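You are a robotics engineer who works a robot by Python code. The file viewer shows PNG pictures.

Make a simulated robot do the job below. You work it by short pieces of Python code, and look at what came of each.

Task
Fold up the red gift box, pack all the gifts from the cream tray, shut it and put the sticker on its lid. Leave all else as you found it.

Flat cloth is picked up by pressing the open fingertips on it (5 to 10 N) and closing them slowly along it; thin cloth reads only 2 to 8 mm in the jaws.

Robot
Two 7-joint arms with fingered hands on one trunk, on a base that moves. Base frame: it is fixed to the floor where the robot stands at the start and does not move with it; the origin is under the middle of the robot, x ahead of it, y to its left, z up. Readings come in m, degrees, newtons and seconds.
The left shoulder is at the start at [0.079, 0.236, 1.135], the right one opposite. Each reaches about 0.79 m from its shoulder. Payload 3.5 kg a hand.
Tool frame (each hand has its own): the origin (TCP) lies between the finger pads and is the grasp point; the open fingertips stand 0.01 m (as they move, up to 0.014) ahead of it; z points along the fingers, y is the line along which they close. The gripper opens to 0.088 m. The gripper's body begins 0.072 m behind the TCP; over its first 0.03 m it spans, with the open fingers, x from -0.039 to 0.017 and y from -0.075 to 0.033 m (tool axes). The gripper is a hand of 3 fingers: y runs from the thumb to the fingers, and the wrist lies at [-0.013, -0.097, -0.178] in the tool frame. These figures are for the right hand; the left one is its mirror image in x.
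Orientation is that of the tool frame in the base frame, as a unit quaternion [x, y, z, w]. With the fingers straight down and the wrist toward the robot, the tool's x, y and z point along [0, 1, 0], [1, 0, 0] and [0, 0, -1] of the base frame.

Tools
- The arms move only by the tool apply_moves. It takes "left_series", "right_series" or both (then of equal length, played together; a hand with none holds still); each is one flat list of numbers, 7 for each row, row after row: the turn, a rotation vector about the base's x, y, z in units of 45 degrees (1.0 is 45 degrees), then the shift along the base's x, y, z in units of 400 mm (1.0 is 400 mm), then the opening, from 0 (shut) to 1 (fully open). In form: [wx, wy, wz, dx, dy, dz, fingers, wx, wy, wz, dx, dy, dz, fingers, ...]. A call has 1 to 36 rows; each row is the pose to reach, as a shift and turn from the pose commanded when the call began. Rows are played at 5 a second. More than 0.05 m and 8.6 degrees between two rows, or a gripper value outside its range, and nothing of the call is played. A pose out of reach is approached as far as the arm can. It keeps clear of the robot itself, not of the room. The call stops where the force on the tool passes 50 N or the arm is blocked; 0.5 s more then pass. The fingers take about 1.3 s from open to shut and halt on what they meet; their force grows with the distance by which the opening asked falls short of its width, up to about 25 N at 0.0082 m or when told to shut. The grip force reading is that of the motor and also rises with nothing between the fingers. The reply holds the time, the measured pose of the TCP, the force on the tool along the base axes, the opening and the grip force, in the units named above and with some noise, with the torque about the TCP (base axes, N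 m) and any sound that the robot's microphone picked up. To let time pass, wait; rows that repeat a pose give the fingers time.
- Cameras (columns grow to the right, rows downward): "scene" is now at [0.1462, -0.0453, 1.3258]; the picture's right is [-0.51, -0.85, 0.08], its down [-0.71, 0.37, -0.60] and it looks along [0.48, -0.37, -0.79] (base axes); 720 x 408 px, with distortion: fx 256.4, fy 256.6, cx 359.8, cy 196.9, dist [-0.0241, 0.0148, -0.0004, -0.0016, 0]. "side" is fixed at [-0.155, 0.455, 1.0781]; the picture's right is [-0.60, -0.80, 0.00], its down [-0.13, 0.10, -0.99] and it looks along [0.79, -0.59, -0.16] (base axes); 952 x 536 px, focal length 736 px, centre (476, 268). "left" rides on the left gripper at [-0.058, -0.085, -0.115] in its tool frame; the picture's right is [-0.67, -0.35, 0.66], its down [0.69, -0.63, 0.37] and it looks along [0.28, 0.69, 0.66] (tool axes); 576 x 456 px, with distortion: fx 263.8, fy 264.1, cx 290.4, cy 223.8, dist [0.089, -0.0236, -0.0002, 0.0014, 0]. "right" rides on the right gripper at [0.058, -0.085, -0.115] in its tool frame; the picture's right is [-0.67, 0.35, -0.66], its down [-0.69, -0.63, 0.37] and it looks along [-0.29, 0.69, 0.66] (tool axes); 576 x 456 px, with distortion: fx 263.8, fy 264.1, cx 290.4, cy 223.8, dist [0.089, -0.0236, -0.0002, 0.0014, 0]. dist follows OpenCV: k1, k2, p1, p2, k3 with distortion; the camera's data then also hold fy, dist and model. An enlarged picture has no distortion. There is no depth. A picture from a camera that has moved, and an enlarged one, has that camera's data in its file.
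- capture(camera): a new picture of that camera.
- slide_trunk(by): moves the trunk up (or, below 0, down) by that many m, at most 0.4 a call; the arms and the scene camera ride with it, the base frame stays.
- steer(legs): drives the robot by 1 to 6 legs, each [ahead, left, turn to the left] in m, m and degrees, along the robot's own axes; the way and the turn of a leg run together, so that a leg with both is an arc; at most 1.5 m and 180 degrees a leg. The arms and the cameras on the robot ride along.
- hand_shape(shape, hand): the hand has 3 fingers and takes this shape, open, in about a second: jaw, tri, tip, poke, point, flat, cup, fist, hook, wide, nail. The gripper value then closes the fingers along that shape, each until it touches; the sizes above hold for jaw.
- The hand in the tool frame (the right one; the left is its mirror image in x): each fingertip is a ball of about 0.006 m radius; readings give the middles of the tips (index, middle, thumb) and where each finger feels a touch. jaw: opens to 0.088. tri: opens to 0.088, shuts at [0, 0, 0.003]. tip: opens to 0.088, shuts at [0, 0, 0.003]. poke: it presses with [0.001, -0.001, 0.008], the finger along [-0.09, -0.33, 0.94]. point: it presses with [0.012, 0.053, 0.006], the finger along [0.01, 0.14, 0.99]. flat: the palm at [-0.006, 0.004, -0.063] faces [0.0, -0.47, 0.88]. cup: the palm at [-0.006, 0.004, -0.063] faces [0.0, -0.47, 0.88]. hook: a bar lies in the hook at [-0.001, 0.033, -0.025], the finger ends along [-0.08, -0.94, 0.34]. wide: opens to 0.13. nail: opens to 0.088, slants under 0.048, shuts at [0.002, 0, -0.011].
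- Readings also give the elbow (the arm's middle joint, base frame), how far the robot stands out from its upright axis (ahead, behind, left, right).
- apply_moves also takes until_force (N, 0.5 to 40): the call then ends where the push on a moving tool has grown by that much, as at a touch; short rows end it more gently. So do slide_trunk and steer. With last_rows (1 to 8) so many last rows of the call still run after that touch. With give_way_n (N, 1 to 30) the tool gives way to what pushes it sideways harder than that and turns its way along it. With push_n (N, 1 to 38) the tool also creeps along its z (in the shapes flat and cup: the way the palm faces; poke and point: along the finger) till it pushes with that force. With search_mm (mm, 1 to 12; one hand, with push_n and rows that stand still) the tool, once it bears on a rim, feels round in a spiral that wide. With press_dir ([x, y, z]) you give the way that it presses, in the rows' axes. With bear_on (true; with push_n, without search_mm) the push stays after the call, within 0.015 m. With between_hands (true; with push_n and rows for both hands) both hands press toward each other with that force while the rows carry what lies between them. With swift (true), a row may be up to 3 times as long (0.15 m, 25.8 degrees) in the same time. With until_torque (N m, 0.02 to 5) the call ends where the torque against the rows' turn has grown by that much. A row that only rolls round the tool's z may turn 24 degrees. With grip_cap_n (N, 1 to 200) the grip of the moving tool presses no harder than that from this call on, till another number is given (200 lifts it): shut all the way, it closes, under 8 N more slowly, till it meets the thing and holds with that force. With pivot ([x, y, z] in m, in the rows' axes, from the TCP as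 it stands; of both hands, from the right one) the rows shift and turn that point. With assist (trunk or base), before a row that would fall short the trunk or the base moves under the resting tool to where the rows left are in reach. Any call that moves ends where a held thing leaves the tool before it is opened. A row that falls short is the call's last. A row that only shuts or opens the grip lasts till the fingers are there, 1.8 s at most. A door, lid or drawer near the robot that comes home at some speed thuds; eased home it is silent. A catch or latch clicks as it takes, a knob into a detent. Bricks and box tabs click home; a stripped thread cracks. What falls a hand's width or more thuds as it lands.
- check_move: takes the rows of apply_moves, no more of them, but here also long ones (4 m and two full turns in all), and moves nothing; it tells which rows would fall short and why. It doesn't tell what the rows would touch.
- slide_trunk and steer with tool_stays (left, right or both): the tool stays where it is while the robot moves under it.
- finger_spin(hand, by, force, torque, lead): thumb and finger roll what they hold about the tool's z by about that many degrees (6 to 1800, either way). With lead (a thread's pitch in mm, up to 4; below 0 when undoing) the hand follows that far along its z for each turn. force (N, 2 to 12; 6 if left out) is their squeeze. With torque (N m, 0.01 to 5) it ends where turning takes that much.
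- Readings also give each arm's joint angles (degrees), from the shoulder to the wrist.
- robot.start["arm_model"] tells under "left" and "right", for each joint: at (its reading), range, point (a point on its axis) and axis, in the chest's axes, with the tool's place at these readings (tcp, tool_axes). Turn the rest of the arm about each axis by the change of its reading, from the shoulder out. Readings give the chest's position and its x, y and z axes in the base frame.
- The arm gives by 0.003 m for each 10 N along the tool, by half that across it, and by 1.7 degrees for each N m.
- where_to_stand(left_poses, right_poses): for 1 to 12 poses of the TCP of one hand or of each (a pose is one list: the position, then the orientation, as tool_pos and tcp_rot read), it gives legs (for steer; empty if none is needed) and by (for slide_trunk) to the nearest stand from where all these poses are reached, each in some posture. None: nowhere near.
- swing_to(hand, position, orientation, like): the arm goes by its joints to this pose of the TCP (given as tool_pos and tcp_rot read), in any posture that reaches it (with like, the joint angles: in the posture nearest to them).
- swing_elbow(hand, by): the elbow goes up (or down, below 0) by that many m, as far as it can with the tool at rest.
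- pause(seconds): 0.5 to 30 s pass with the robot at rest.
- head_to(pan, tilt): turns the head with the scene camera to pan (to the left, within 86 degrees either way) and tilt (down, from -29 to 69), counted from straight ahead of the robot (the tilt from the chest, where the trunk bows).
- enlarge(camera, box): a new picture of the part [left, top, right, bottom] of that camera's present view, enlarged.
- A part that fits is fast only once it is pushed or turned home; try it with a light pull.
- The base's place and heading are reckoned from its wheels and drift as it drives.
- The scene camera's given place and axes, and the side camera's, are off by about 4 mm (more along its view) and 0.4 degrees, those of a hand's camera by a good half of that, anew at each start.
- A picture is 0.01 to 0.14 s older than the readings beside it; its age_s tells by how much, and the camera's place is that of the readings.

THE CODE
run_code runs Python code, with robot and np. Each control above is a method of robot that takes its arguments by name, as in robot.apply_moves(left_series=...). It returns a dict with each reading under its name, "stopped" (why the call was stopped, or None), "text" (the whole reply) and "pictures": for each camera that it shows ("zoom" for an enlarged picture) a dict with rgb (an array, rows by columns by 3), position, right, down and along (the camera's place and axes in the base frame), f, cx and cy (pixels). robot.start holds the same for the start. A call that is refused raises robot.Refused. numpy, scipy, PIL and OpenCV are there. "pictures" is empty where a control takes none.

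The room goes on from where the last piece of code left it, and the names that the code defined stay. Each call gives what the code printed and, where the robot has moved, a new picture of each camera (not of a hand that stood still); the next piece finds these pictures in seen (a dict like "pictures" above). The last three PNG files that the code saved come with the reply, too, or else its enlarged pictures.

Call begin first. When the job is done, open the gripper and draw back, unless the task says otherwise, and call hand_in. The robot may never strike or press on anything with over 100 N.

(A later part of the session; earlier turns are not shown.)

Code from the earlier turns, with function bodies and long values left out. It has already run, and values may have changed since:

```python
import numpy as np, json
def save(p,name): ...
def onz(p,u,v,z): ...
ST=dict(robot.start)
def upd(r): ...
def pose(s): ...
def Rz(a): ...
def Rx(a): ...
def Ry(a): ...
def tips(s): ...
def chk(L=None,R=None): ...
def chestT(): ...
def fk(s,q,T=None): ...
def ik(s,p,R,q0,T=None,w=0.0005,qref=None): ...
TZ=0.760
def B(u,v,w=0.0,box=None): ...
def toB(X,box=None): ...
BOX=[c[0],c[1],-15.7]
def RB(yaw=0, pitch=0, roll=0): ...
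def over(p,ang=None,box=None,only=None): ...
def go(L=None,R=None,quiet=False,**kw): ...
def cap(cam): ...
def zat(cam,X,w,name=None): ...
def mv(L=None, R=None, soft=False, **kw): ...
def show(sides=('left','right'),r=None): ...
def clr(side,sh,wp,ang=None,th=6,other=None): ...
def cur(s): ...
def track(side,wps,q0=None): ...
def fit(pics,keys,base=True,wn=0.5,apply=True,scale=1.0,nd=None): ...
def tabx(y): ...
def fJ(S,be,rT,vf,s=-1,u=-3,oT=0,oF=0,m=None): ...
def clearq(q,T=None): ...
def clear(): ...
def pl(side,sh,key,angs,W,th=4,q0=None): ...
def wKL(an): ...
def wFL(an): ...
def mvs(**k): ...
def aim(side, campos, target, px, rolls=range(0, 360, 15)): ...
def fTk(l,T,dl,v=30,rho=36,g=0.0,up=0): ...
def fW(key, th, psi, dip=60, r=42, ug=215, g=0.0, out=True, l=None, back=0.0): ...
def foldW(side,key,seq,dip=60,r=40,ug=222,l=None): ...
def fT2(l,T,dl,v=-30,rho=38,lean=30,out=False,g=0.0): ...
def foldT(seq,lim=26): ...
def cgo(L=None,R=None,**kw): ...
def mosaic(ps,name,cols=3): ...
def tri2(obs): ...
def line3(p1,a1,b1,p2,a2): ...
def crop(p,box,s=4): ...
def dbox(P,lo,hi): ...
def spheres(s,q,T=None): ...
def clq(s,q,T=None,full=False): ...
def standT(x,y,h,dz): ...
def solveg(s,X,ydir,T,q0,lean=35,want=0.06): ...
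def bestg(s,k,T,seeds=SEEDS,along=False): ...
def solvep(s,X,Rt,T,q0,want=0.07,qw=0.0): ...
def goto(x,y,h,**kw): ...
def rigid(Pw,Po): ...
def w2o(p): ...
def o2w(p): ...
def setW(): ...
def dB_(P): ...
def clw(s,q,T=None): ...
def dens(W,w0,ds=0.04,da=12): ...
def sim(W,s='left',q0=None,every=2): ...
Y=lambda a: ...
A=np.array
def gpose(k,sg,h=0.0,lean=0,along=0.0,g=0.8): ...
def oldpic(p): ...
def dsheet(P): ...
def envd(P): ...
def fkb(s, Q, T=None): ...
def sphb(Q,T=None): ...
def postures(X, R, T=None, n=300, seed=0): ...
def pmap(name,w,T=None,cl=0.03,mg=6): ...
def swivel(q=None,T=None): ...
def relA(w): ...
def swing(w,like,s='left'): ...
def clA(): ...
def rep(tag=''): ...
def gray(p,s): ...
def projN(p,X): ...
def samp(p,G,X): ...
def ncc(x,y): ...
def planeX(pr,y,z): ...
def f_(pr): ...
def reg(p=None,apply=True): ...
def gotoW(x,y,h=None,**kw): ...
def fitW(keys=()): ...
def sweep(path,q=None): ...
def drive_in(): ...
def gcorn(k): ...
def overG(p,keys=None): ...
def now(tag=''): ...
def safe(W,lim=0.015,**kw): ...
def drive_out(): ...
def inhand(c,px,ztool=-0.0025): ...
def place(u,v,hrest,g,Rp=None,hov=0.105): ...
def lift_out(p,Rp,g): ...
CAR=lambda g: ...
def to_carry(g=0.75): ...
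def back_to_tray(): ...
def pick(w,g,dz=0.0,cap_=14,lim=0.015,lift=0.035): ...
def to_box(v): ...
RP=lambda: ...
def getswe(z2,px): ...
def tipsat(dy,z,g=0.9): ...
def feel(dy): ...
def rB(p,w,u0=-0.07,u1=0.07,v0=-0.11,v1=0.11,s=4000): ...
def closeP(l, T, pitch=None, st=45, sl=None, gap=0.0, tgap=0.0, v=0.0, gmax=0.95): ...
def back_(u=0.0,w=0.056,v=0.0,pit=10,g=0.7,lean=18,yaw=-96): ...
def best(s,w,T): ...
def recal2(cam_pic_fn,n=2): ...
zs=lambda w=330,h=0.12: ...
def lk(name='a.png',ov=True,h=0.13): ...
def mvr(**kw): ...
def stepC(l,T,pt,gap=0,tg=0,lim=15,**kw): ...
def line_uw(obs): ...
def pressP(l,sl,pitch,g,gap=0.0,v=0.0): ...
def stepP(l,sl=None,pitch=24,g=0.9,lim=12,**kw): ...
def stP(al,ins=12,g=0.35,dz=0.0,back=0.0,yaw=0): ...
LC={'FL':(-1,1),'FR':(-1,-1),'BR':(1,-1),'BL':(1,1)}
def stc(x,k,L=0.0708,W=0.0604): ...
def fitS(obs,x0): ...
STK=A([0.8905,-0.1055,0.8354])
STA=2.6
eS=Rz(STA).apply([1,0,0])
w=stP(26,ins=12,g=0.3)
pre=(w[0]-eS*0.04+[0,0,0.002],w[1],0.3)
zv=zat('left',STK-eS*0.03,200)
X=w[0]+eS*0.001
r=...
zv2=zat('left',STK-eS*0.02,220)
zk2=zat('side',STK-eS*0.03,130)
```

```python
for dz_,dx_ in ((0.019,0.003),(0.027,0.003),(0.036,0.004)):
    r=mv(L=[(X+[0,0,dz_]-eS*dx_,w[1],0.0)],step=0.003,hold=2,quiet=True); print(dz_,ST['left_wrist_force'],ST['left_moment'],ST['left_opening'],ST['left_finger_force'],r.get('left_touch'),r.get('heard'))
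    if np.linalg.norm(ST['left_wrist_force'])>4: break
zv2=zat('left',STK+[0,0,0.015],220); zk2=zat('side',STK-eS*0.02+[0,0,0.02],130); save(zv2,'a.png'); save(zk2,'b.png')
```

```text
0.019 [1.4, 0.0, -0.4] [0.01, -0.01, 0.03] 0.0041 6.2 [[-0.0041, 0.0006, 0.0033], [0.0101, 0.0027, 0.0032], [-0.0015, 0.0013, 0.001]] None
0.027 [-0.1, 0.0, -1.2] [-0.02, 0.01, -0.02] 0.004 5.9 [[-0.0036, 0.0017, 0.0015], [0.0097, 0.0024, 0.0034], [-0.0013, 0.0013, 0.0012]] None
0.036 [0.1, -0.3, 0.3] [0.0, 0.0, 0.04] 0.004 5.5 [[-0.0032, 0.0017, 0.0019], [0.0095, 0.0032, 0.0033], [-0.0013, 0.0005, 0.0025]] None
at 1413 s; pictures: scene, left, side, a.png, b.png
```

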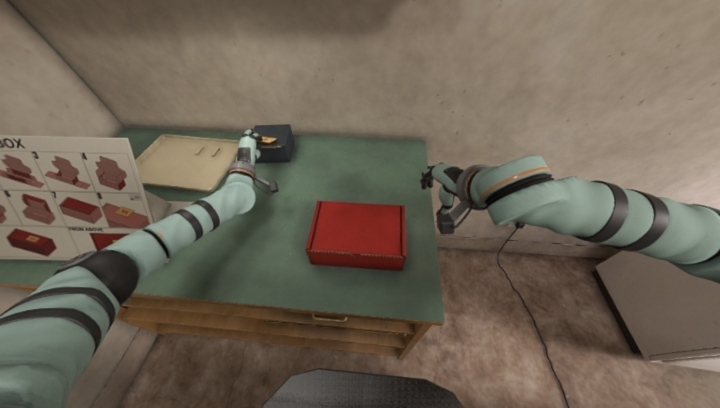

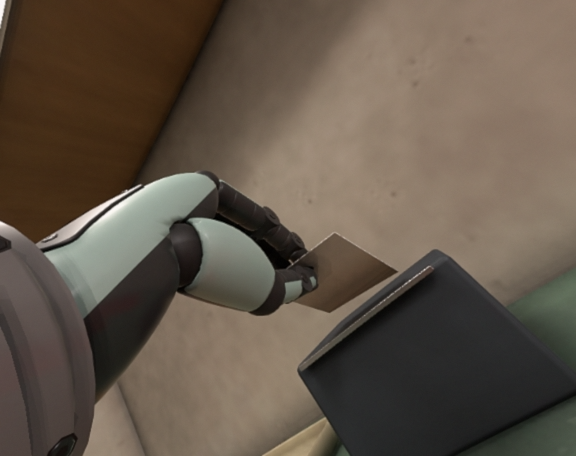

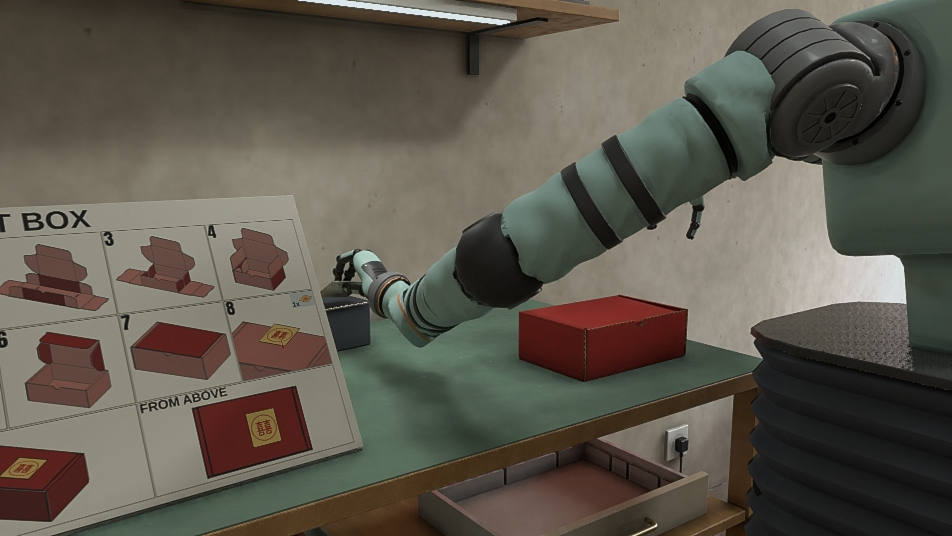

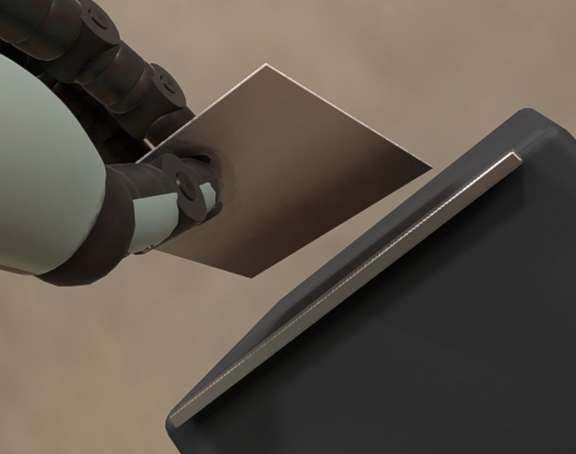

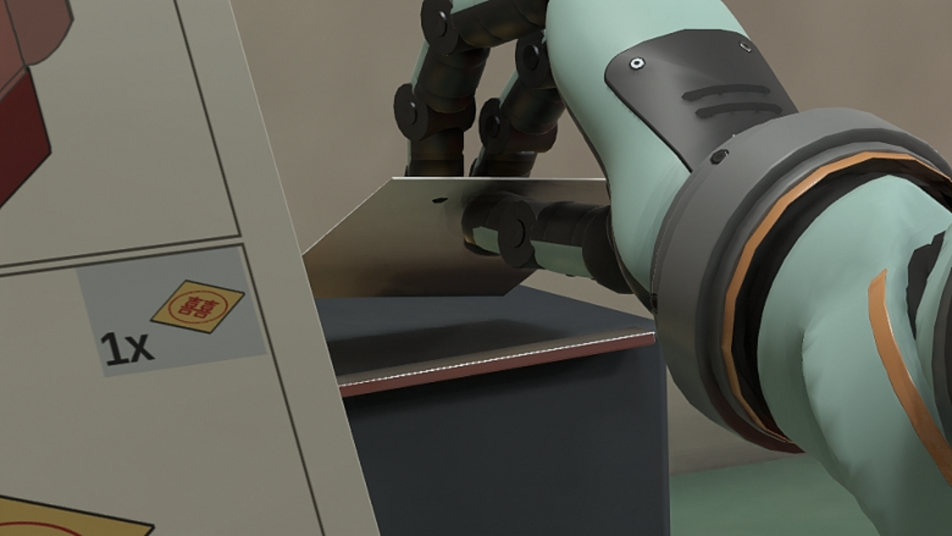

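```python
safe([(X+[0,0,0.07]-eS*0.01,w[1],0.0),(X+[0,0,0.09]-eS*0.10,w[1],0.0)],step=0.015); now('clear')
pT,RT=pose('left')
zi=zat('left',pT+RT.apply([0,0,0.028]),170); zh=zat('scene',pT+RT.apply([0,0,0.028]),90); zd=zat('side',pT+RT.apply([0,0,0.028]),130)
save(zi,'a.png'); save(zh,'b.png'); save(zd,'c.png')
```

```text
clear [32, 62, -43, 99, 110, 58, -78] sw 98 0.092 lid cam tcpW [ 0.7612 -0.0742  0.9268] F [-0.4, 0.4, -0.3] op 0.0032 gf 5.9
at 1416 s; pictures: scene, left, side, a.png, b.png, c.png
```

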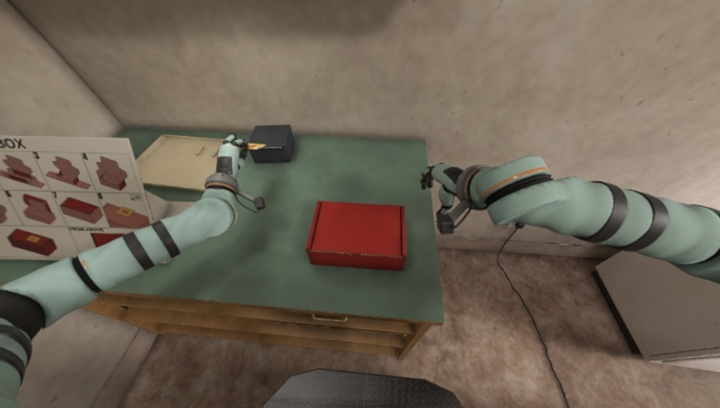

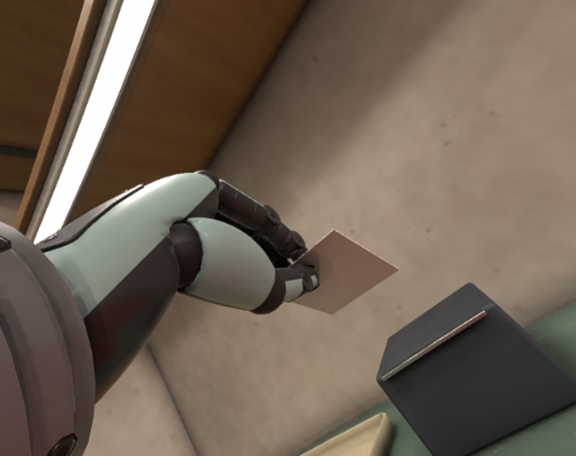

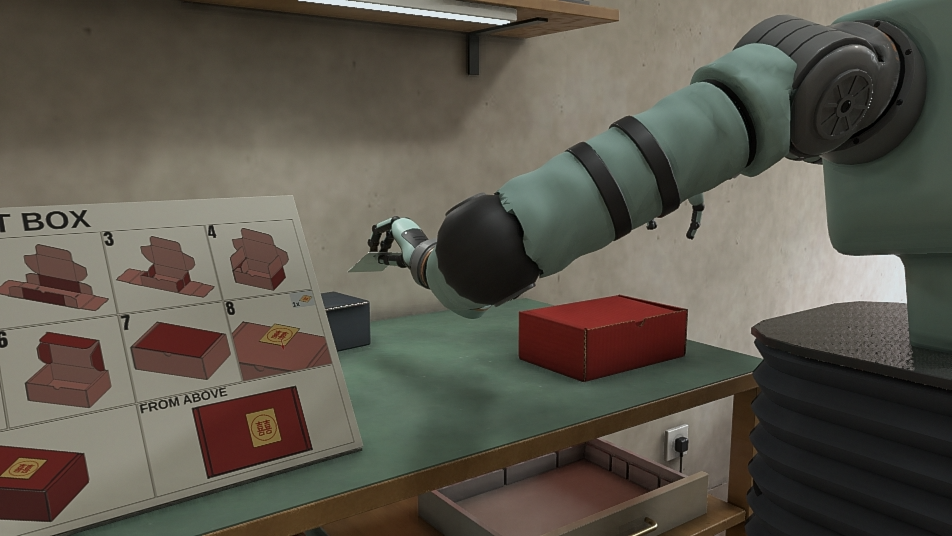

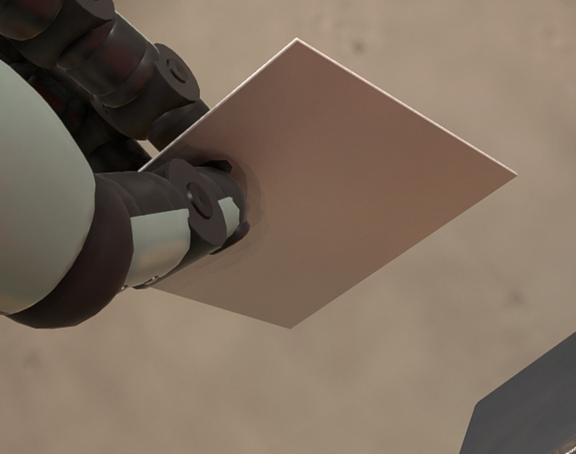

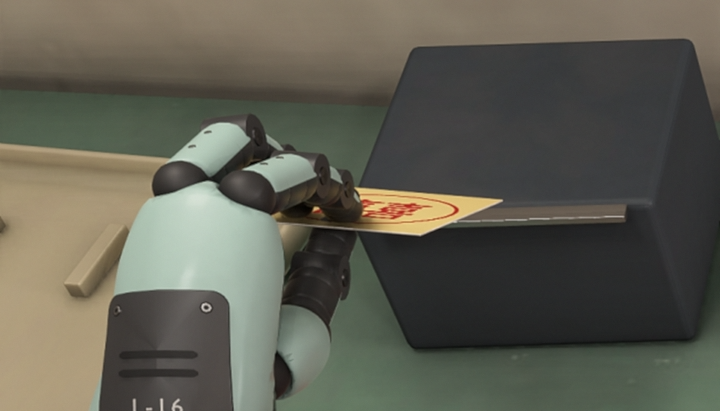

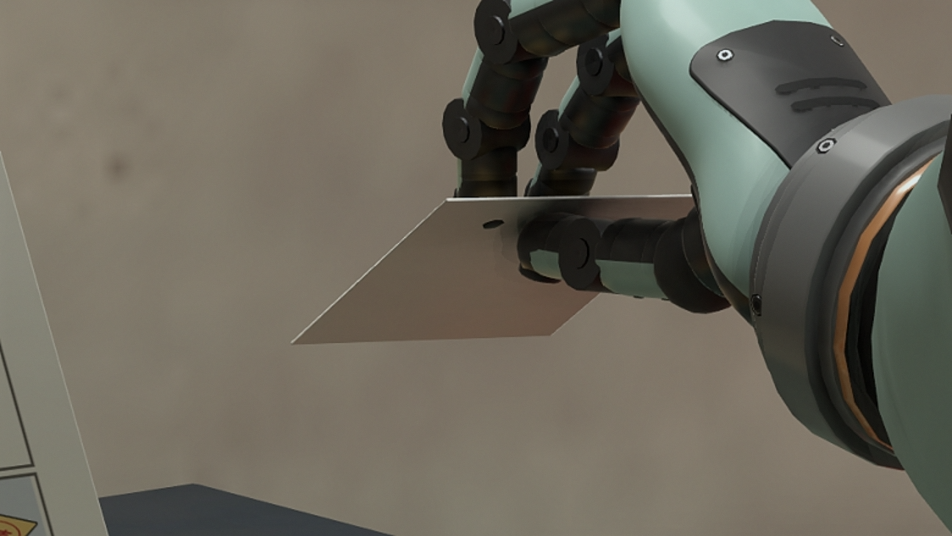

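```python
oL=(zi,1.5,{'FR':(296,38),'BR':(518,175),'BL':(290,329)}); oS=(zh,0.7,{'FR':(419,235),'BR':(503,200)}); oD=(zd,0.7,{'FL':(447,199),'BL':(291,344),'BR':(550,335)})
x0=list(pT+RT.apply([0,0,0.028]))+[STA,28,0]
x1=fitS([oL],x0); xh=fitS([oL,oS,oD],x0)
def toHand(x,p=None,R=None):
    p,R=pose('left') if p is None else (p,R); return R.inv().apply(A(x[:3])-p), R.inv()*Rz(x[3])*Ry(x[4])*Rx(x[5])
for x in (x1,xh): hp,hR=toHand(x); print(np.round(hp*1000,1),np.round(hR.as_matrix(),3).tolist())
def lidw(u): return 0.0745-0.0035*(0.069-u)/0.135      # lid top height
def layP(tilt,up=0.0,du=0.0,dv=0.0,dyaw=0,droll=0):
    # sticker's far edge at the target line, near end raised by tilt
    Rs=Rz(BOX[2]+dyaw)*Ry(tilt)*Rx(droll); far=B(0.0354+du,-0.0201+dv,lidw(0.035)+0.0004+up); c=far-Rs.apply([0.0354,0,0])
    R=Rs*hR.inv(); return (c-R.apply(hp),R,0.0)
for tilt in (22,26,30):
    w=layP(tilt); print(tilt,np.round(toB(w[0])*1000),'z',np.round(w[1].apply([0,0,1]),2),'wrist',np.round(toB(w[0]+w[1].apply([0.013,-0.097,-0.178]))*1000),clr('left','jaw',w,th=25))
for back in (0,0.06,0.12):
    o=A(ST['robot x, y, heading'][:2])-back*A([np.cos(np.radians(BOX[2])),np.sin(np.radians(BOX[2]))]); pc,Rc=chestT(); T=(pc-np.r_[A(ST['robot x, y, heading'][:2])-o,0],Rc)
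    w=layP(28); q,e=ik('left',w[0],w[1],ST['left_joint angles'],T,w=0.003); print(back,np.round(q),round(e,3),np.round(toB(fk('left',q,T)[2][3]),2))
```

```text
[ 0.789  -0.1128  0.9166 -0.0507 30.8942  4.8643] res mm [0. 0. 0. 0. 0. 0.]
[ 0.786  -0.1137  0.9158 -0.0466 30.1817  4.2625] res mm [ 0.5  0.1  0.8 -0.2  0.1  1.2 -0.8  0.2 -0.9 -0.2 -0.3 -0.8  0.1 -1.3  0.4 -1.5]
[-2.7  1.7 26.3] [[-0.037, 0.993, -0.112], [-0.08, 0.109, 0.991], [0.996, 0.046, 0.076]]
[-3.5 -0.4 24. ] [[-0.037, 0.994, -0.102], [-0.068, 0.099, 0.993], [0.997, 0.044, 0.064]]
22 [-20. -18.  95.] z [ 0.95 -0.01 -0.31] wrist [-220.  -22.   58.] F:thC+0,thM+3 lid:thC+4,thM+6,thD+7 T:thC+4,thM+7,thD+22
26 [-19. -18.  99.] z [ 0.93 -0.01 -0.38] wrist [-220.  -22.   76.] F:thC+7,thM+10 lid:thC+10,thM+12,thD+12 T:thC+10,thM+13
30 [-17. -18. 102.] z [ 0.9  -0.01 -0.44] wrist [-220.  -22.   94.] F:thC+14,thM+17 lid:thM+17,thD+17,thT+17 T:thC+17,thM+20
0 [  16.   11.  -56.  103.   69.   79. -111.] 0.0 [-0.36  0.23  0.08]
0.06 [  26.   12.  -54.   95.   76.   79. -107.] 0.0 [-0.36  0.23  0.09]
0.12 [  36.   13.  -53.   84.   82.   79. -102.] 0.0 [-0.37  0.22  0.11]
at 1416 s; pictures: none, as the robot has not moved
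```

```python
r=robot.steer(legs=[[-0.11,0,0]]); upd(r); print(r['stopped'],r['robot x, y, heading'])
a=cap('scene'); cr=cap('right'); fit([a],[],apply=False,scale=0.4); fit([cr],[],apply=False,scale=0.4); fit([a,cr],[],scale=0.4)
recal2(lambda:zs(h=0.05),1)
hp=A([-0.003,0.0006,0.025])
def pinP(du=-0.008,dw=0.0,g=0.38,yaw=84,pitch=0,dv=0.0,tilt=25):
    # right thumb and index on the sticker, du from its far edge
    R=RB(yaw,pitch); X=B(0.0354+du,-0.0201+dv,lidw(0.03)+0.001+(-du)*np.tan(np.radians(tilt))+0.006/np.cos(np.radians(tilt))+dw)
    return (X-R.apply([0.0025,0,0.0025]),R,g)
w=layP(25)
for yaw in (78,84,90,96):
    wp=pinP(yaw=yaw); print(yaw,np.round([toB(wp[0]+wp[1].apply(t))*1000 for t in ([0.005,0.023,0.003],[-0.009,0.024,0.003],[0,-0.024,0.002])],1).tolist(),clr('right','jaw',wp,th=3,other=('jaw',w)))
hov=layP(25,up=0.06)
WL_=[(B(-0.02,0.16,0.175),hov[1],0.0),hov]
D=dens(WL_,tuple(pose('left')[:2])+(0.0,),0.04,10); tr=track('left',D)
for x,t in zip(D,tr): print(np.round(toB(x[0])*1000),t,clr('left','jaw',(x[0],x[1],0.0),th=25,other=cur('right')))
chk(L=WL_+[w]); wp=pinP(); chk(R=[(wp[0]+[0,0,0.05],wp[1],wp[2]),wp]); print(track('right',dens([wp],tuple(pose('right')[:2])+(0,),0.05,20)))
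```

```text
None [0.0075, -0.4055, -4.2]
box [ 0.5938 -0.3981 -4.55  ] {}
box [ 0.5937 -0.3985 -4.75  ] {}
box [ 0.594  -0.3986 -4.63  ] {}
box [ 0.5902 -0.3961 -1.63  ] {}
78 [[29.7, 2.9, 84.3], [43.6, 1.0, 84.3], [24.9, -44.1, 85.3]] 
84 [[27.3, 3.0, 84.3], [41.3, 2.6, 84.3], [27.4, -44.2, 85.3]] 
90 [[24.9, 2.9, 84.3], [38.9, 3.9, 84.3], [29.9, -44.1, 85.3]] 
96 [[22.5, 2.5, 84.3], [36.3, 5.0, 84.3], [32.4, -43.7, 85.3]] 
[ 24. 264. 168.] ([31, 58, -44, 103, 107, 63, -84], np.float64(0.0)) 
[ 10. 229. 171.] ([30, 54, -44, 107, 104, 67, -89], np.float64(0.0)) 
[ -5. 195. 173.] ([29, 50, -45, 110, 101, 70, -93], np.float64(0.0)) 
[-20. 160. 175.] ([29, 45, -46, 112, 97, 73, -97], np.float64(0.0)) 
[-20. 124. 171.] ([30, 39, -47, 110, 95, 75, -102], np.float64(0.0)) 
[-20.  89. 168.] ([32, 33, -49, 108, 92, 76, -105], np.float64(0.0)) 
[-20.  53. 164.] ([33, 27, -50, 104, 90, 78, -108], np.float64(0.0)) 
[-20.  17. 161.] ([35, 21, -52, 100, 87, 79, -109], np.float64(0.0)) 
[-20. -18. 157.] ([37, 15, -53, 95, 84, 80, -110], np.float64(0.0)) 
every row is in reach
left fingertips at the last pose, as now bent (base frame): [[0.577, -0.42, 0.862], [0.578, -0.405, 0.864], [0.571, -0.416, 0.854]]
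every row is in reach
right fingertips at the last pose, as now bent (base frame): [[0.623, -0.389, 0.845], [0.636, -0.391, 0.845], [0.615, -0.453, 0.845]]
[([64, 54, -54, 119, 66, -76, 67], np.float64(0.0)), ([66, 48, -55, 106, 74, -66, 43], np.float64(0.0)), ([68, 40, -55, 90, 86, -64, 17], np.float64(0.0)), ([71, 29, -52, 70, 99, -69, -9], np.float64(0.0)), ([78, 13, -46, 37, 109, -78, -36], np.float64(0.001))]
at 1418 s; pictures: scene, right, left, side, 1604_zoom.png
```

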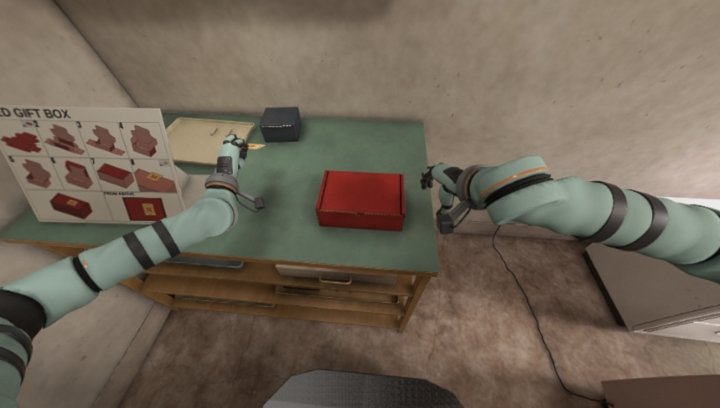

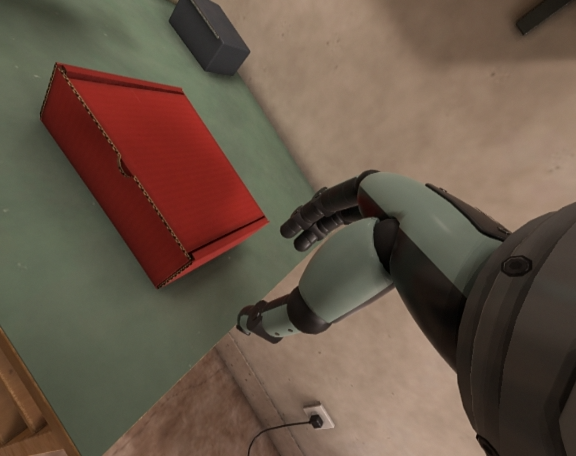

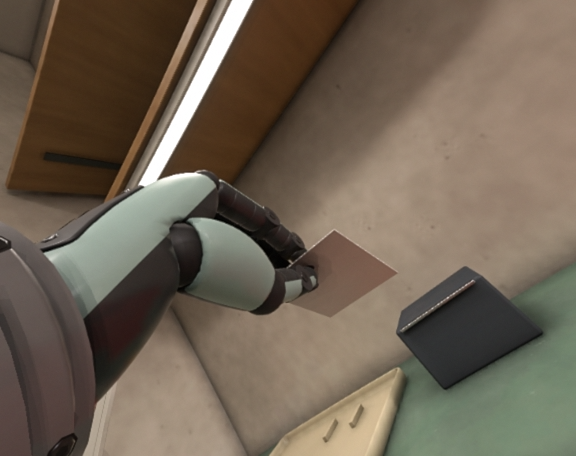

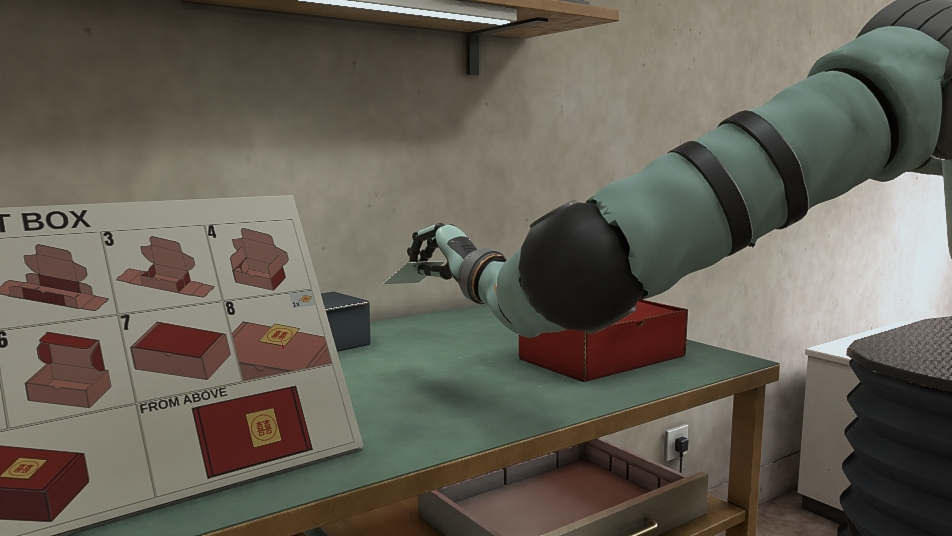

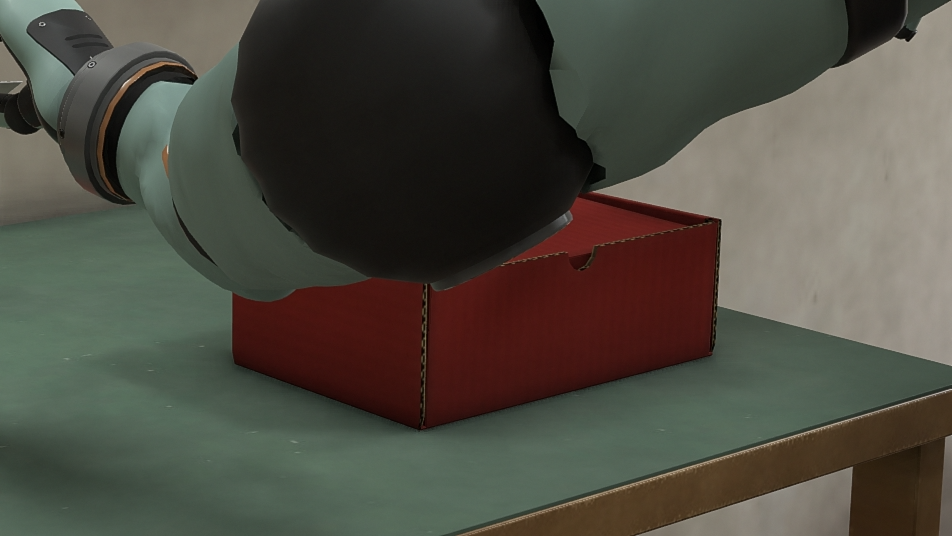

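```python
wp=pinP(); rh=(wp[0]+Rz(BOX[2]).apply([0.0,-0.03,0.10]),wp[1],wp[2])
hov=layP(25,up=0.035)
cgo(L=[(B(-0.02,0.16,0.175),hov[1],0.0),(layP(25,up=0.06)[0],hov[1],0.0),hov],R=[(B(0.0,-0.14,0.20),RB(50,5),0.45),rh,rh],quiet=True,step=0.04); show()
pT,RT=pose('left'); C_=pT+RT.apply([0,0,0.028])
zi=zat('left',C_,170); zh=zat('scene',C_,110); zr=zat('right',C_,260); zd=zs(h=0.07)
mosaic([zi,zr],'a.png',2); save(zh,'b.png'); save(over(zd),'c.png')
```

```text
L tips [[-16, -25, 136], [-17, -10, 137], [-22, -21, 127]] F [0.7 0.9 0.1] op 0.003 gf 5.6 q [36, 15, -55, 92, 81, 82, -107] clr 0.33
R tips [[29, -30, 184], [42, -32, 184], [28, -75, 185]] F [-0.4 -0.   0.2] op 0.0341 gf 0.1 q [84, 26, -50, 54, 119, -85, -21]
at 1422 s; pictures: scene, right, left, side, a.png, b.png, c.png
```

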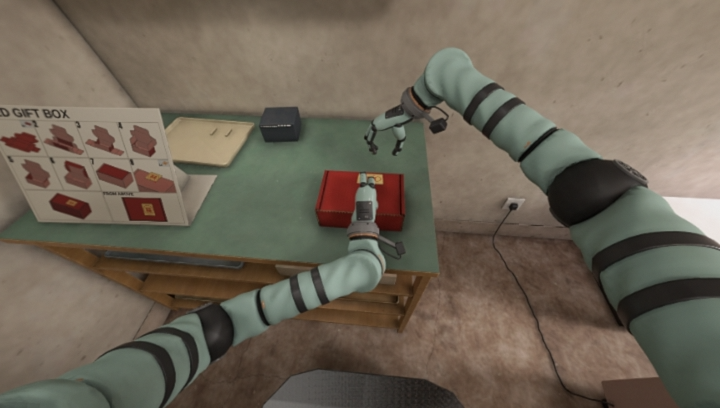

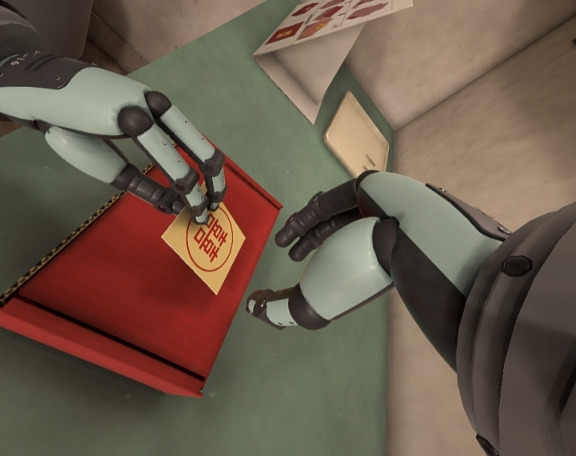

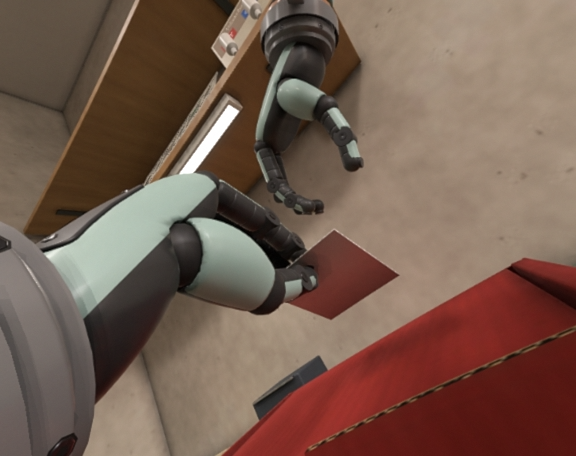

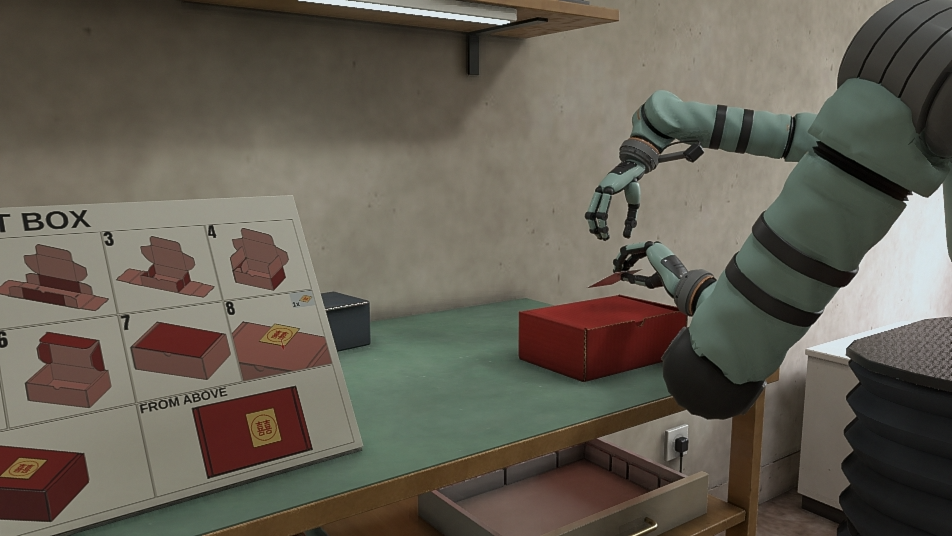

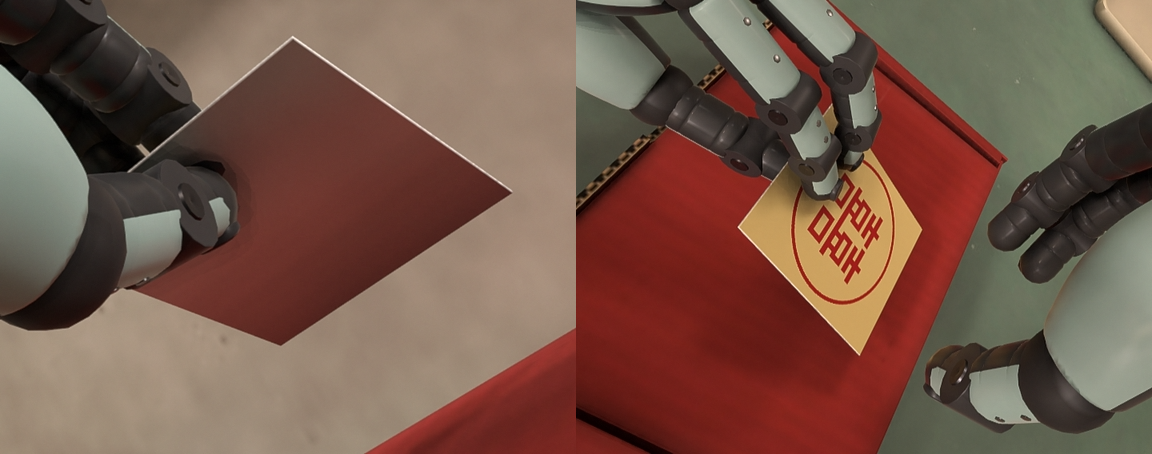

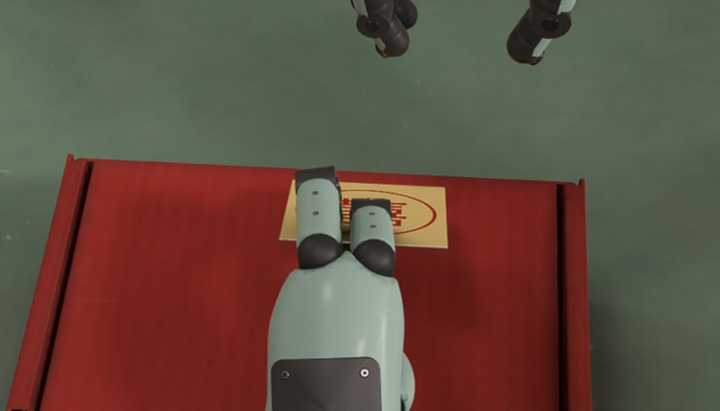

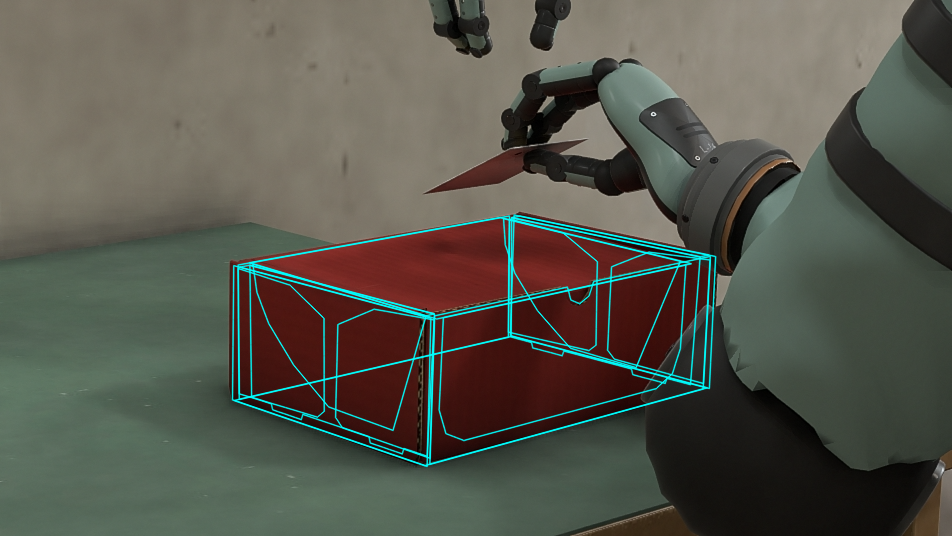

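```python
oL=(zi,1.0,{'FR':(293,37),'BR':(513,192),'BL':(281,346)}); oR=(zr,1.0,{'FR':(162,228),'BR':(284,355),'BL':(346,229)}); oS=(zh,0.8,{'FL':(279,239),'FR':(448,248),'BR':(445,187),'BL':(292,180)})
x0=list(C_)+[BOX[2],28,0]
for o in ([oL],[oR],[oL,oR,oS]):
    x=fitS(o,x0); print('   corners B',{k:np.round(toB(stc(x,k))*1000,1).tolist() for k in LC})
xh=x; hp,hR=toHand(xh); print(np.round(hp*1000,1))
for p,uv in ((zh,(68,153)),(zh,(584,179)),(zr,(431,160))): print(np.round(toB(onz(p,uv[0],uv[1],TZ+0.0755))*1000,1))
a=cap('scene'); cr=cap('right'); za=zat('scene',B(0,0,0.07),150); mosaic([over(za),over(cr)],'a.png',2)
```

```text
[ 0.5948 -0.4189  0.8828 -2.8595 28.1968  0.9035] res mm [ 0. -0. -0.  0. -0.  0.]
   corners B {'FL': [-29.4, 9.0, 140.0], 'FR': [-28.0, -51.4, 139.2], 'BR': [34.4, -49.5, 105.7], 'BL': [33.0, 10.9, 106.5]}
[ 0.5946 -0.4195  0.8803 -2.4923 28.3679  1.1349] res mm [ 0. -0.  0.  0.  0.  0.]
   corners B {'FL': [-29.7, 8.1, 137.7], 'FR': [-28.0, -52.2, 136.6], 'BR': [34.3, -49.9, 103.0], 'BL': [32.6, 10.5, 104.0]}
[ 0.5936 -0.42    0.8822 -2.6886 28.0425  0.6289] res mm [ 1.2 -0.5  1.  -0.2  0.6  0.3 -0.7 -1.1  0.1 -0.2  0.1 -0.5 -0.5 -0.2 -0.3 -0.7 -0.5 -0.6 -0.4 -0.4]
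   corners B {'FL': [-30.7, 7.7, 139.1], 'FR': [-29.0, -52.7, 138.5], 'BR': [33.5, -50.6, 105.2], 'BL': [31.7, 9.8, 105.8]}
[-2.1 -0.4 24.6]
[ 69.4 110.   75.5]
[  70.5 -109.3   75.5]
[ 69.5 108.1  75.5]
at 1422 s; pictures: a.png
```

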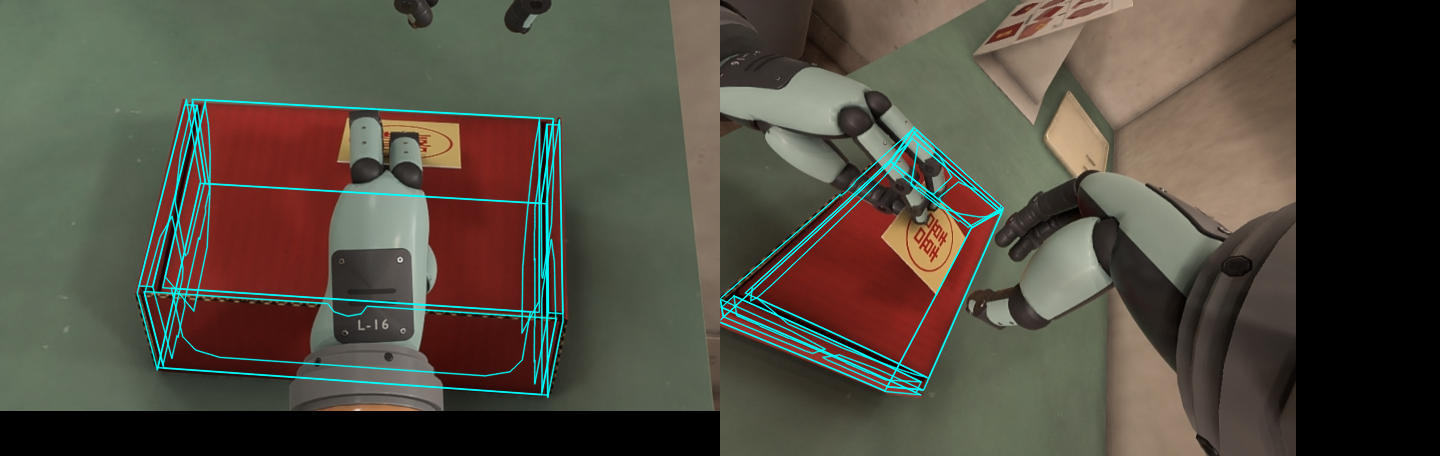

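```python
def lidw(u): return 0.0752-0.003*(0.069-u)/0.135
w=layP(28,du=-0.0008,dyaw=0.2); print(clr('left','jaw',w,th=20))
r=go(L=[(w[0]+[0,0,0.008],w[1],0.0)],quiet=True,step=0.012)
r=mv(L=[(w[0]+[0,0,-0.0005],w[1],0.0)],step=0.003,hold=1); 
C_=B(0.005,-0.02,0.085)
zr=zat('right',C_,230); zd=zat('side',C_,160); zh=zat('scene',C_,100)
mosaic([zr,zh],'a.png',2); save(zd,'b.png')
```

```text
F:thC+8,thM+11 lid:thC+11,thM+13,thD+14 T:thC+11,thM+14
  > left_touch: [[-0.0043, 0.0009, 0.0012], [0.0096, 0.0029, 0.0027], [-0.0008, 0.0014, 0.0013]]
L tips [[-14, -25, 104], [-14, -10, 106], [-20, -21, 96]] F [ 0.4 -0.6  0.2] op 0.003 gf 5.8 q [36, 15, -57, 86, 79, 81, -99] clr 0.33
at 1424 s; pictures: scene, left, side, a.png, b.png
```

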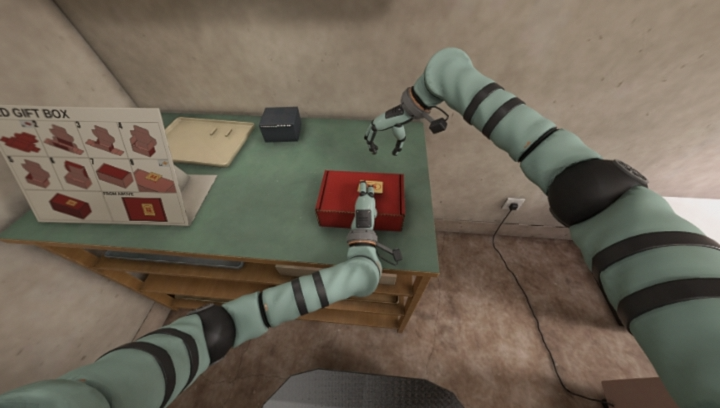

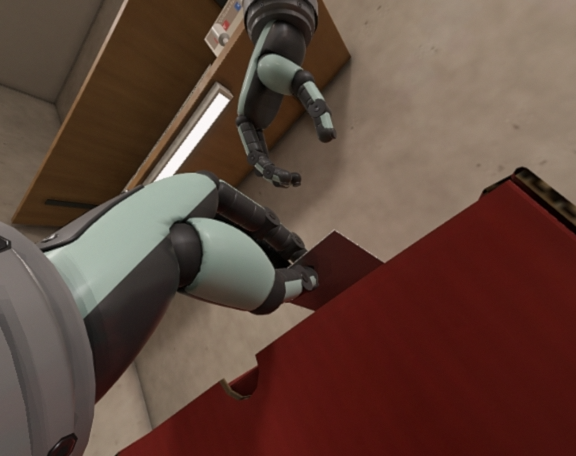

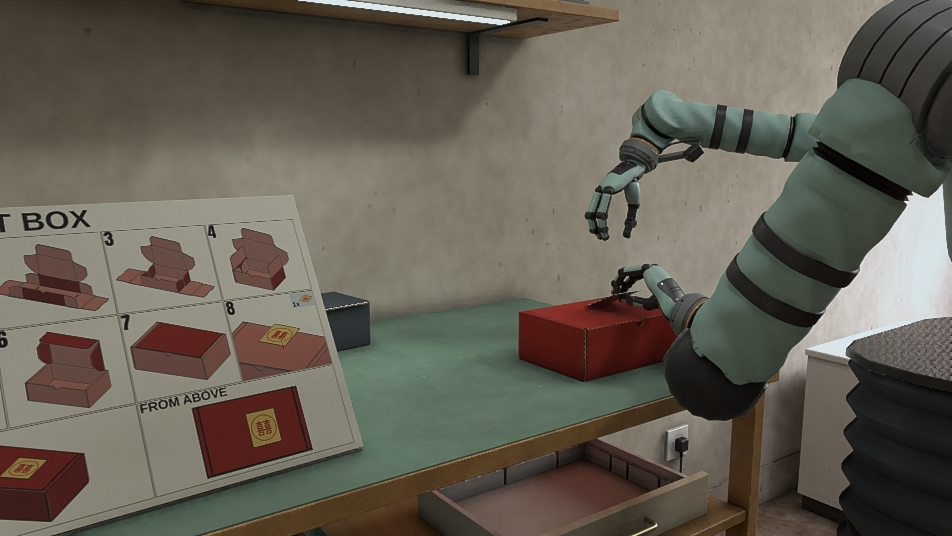

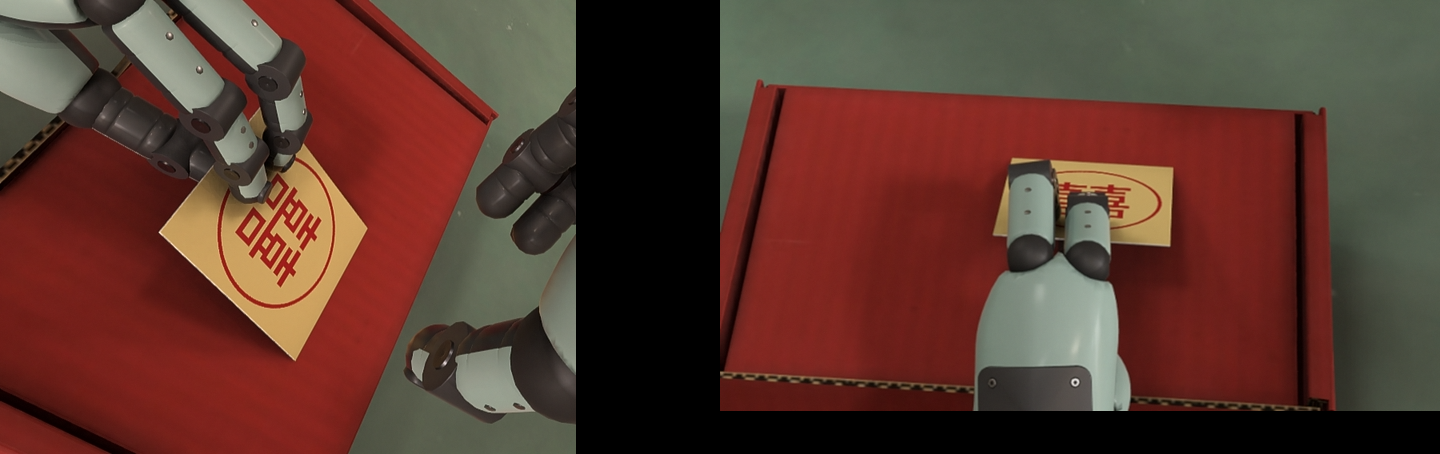

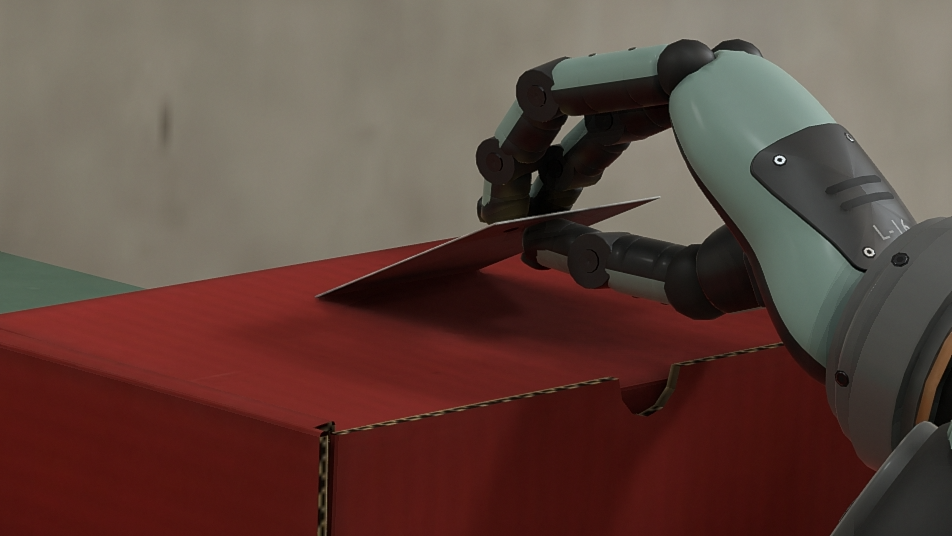

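```python
oR=(zr,1.0,{'FR':(159,233),'BR':(295,360),'BL':(368,228)}); oS=(zh,1.0,{'FL':(273,236),'FR':(451,246),'BR':(453,167),'BL':(291,158)})
x=fitS([oR,oS],list(C_)+[BOX[2],28,0]); print({k:np.round(toB(stc(x,k))*1000,1).tolist() for k in LC})
p0,R0_=pose('left'); pin0=p0+R0_.apply([0,0,0.002]); far=B(0.0346,-0.0201,lidw(0.035)); farN=(stc(x,'BR')+stc(x,'BL'))/2
rel=Rz(-BOX[2]).apply(pin0-farN); Lp=np.hypot(rel[0],rel[2]); t0=np.degrees(np.arctan2(rel[2],-rel[0])); print('arm',Lp,t0,rel)
def flatP(tilt,dal,g=0.0):
    t=np.radians(tilt+(t0-x[4])); P=far+Rz(BOX[2]).apply([-Lp*np.cos(t),rel[1],Lp*np.sin(t)]); R=Rz(BOX[2])*Ry(dal)*Rz(-BOX[2])*R0_
    return (P-R.apply([0,0,0.002]),R,g)
for tilt,dal in ((24,4),(20,8),(17,12),(15,15)):
    w=flatP(tilt,dal); print(tilt,dal,np.round(toB(w[0])*1000,1),clr('left','jaw',w,th=12))
```

```text
[ 0.597  -0.4213  0.8489 -4.312  25.2399  0.0383] res mm [-0.6  0.1  0.1  0.5 -0.4  0.  -0.3 -0.3 -0.3 -0.3 -0.3 -0.2 -0.2 -0. ]
{'FL': [-27.3, 7.6, 104.0], 'FR': [-27.0, -52.8, 103.9], 'BR': [37.1, -52.4, 73.8], 'BL': [36.7, 8.0, 73.8]}
arm 0.060437402485488144 25.05822584739808 [-0.0547  0.002   0.0256]
24 4 [-22.5 -18.2  99.7] F:thC+10
20 8 [-24.  -18.2  95.9] F:thC+9,thM+12 lid:thT+10,thD+11,thM+11
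17 12 [-24.9 -18.2  93. ] F:thC+10,thM+12 lid:thT+8,thD+9,thM+10
15 15 [-25.4 -18.2  91.1] F:thC+10,thM+12 lid:thT+6,thD+7,thM+9
at 1424 s; pictures: none, as the robot has not moved
```

```python
r=mv(L=[flatP(26,0),flatP(24,4),flatP(20,8),flatP(16,14)],step=0.003,rstep=3,hold=1)
zr=zat('right',C_,230); zd=zat('side',C_,160); zh=zat('scene',C_,100)
mosaic([zr,zh],'a.png',2); save(zd,'b.png')
```

```text
> left_touch: [[-0.0044, 0.0017, 0.004], [0.0101, 0.0038, 0.0041], [0.0, 0.0001, 0.0003]]
L tips [[-20, -22, 97], [-19, -8, 98], [-27, -18, 90]] F [ 0.5 -0.7  0.3] op 0.0028 gf 5.7 q [34, 16, -53, 96, 97, 78, -114] clr 0.33
at 1426 s; pictures: scene, left, side, a.png, b.png
```

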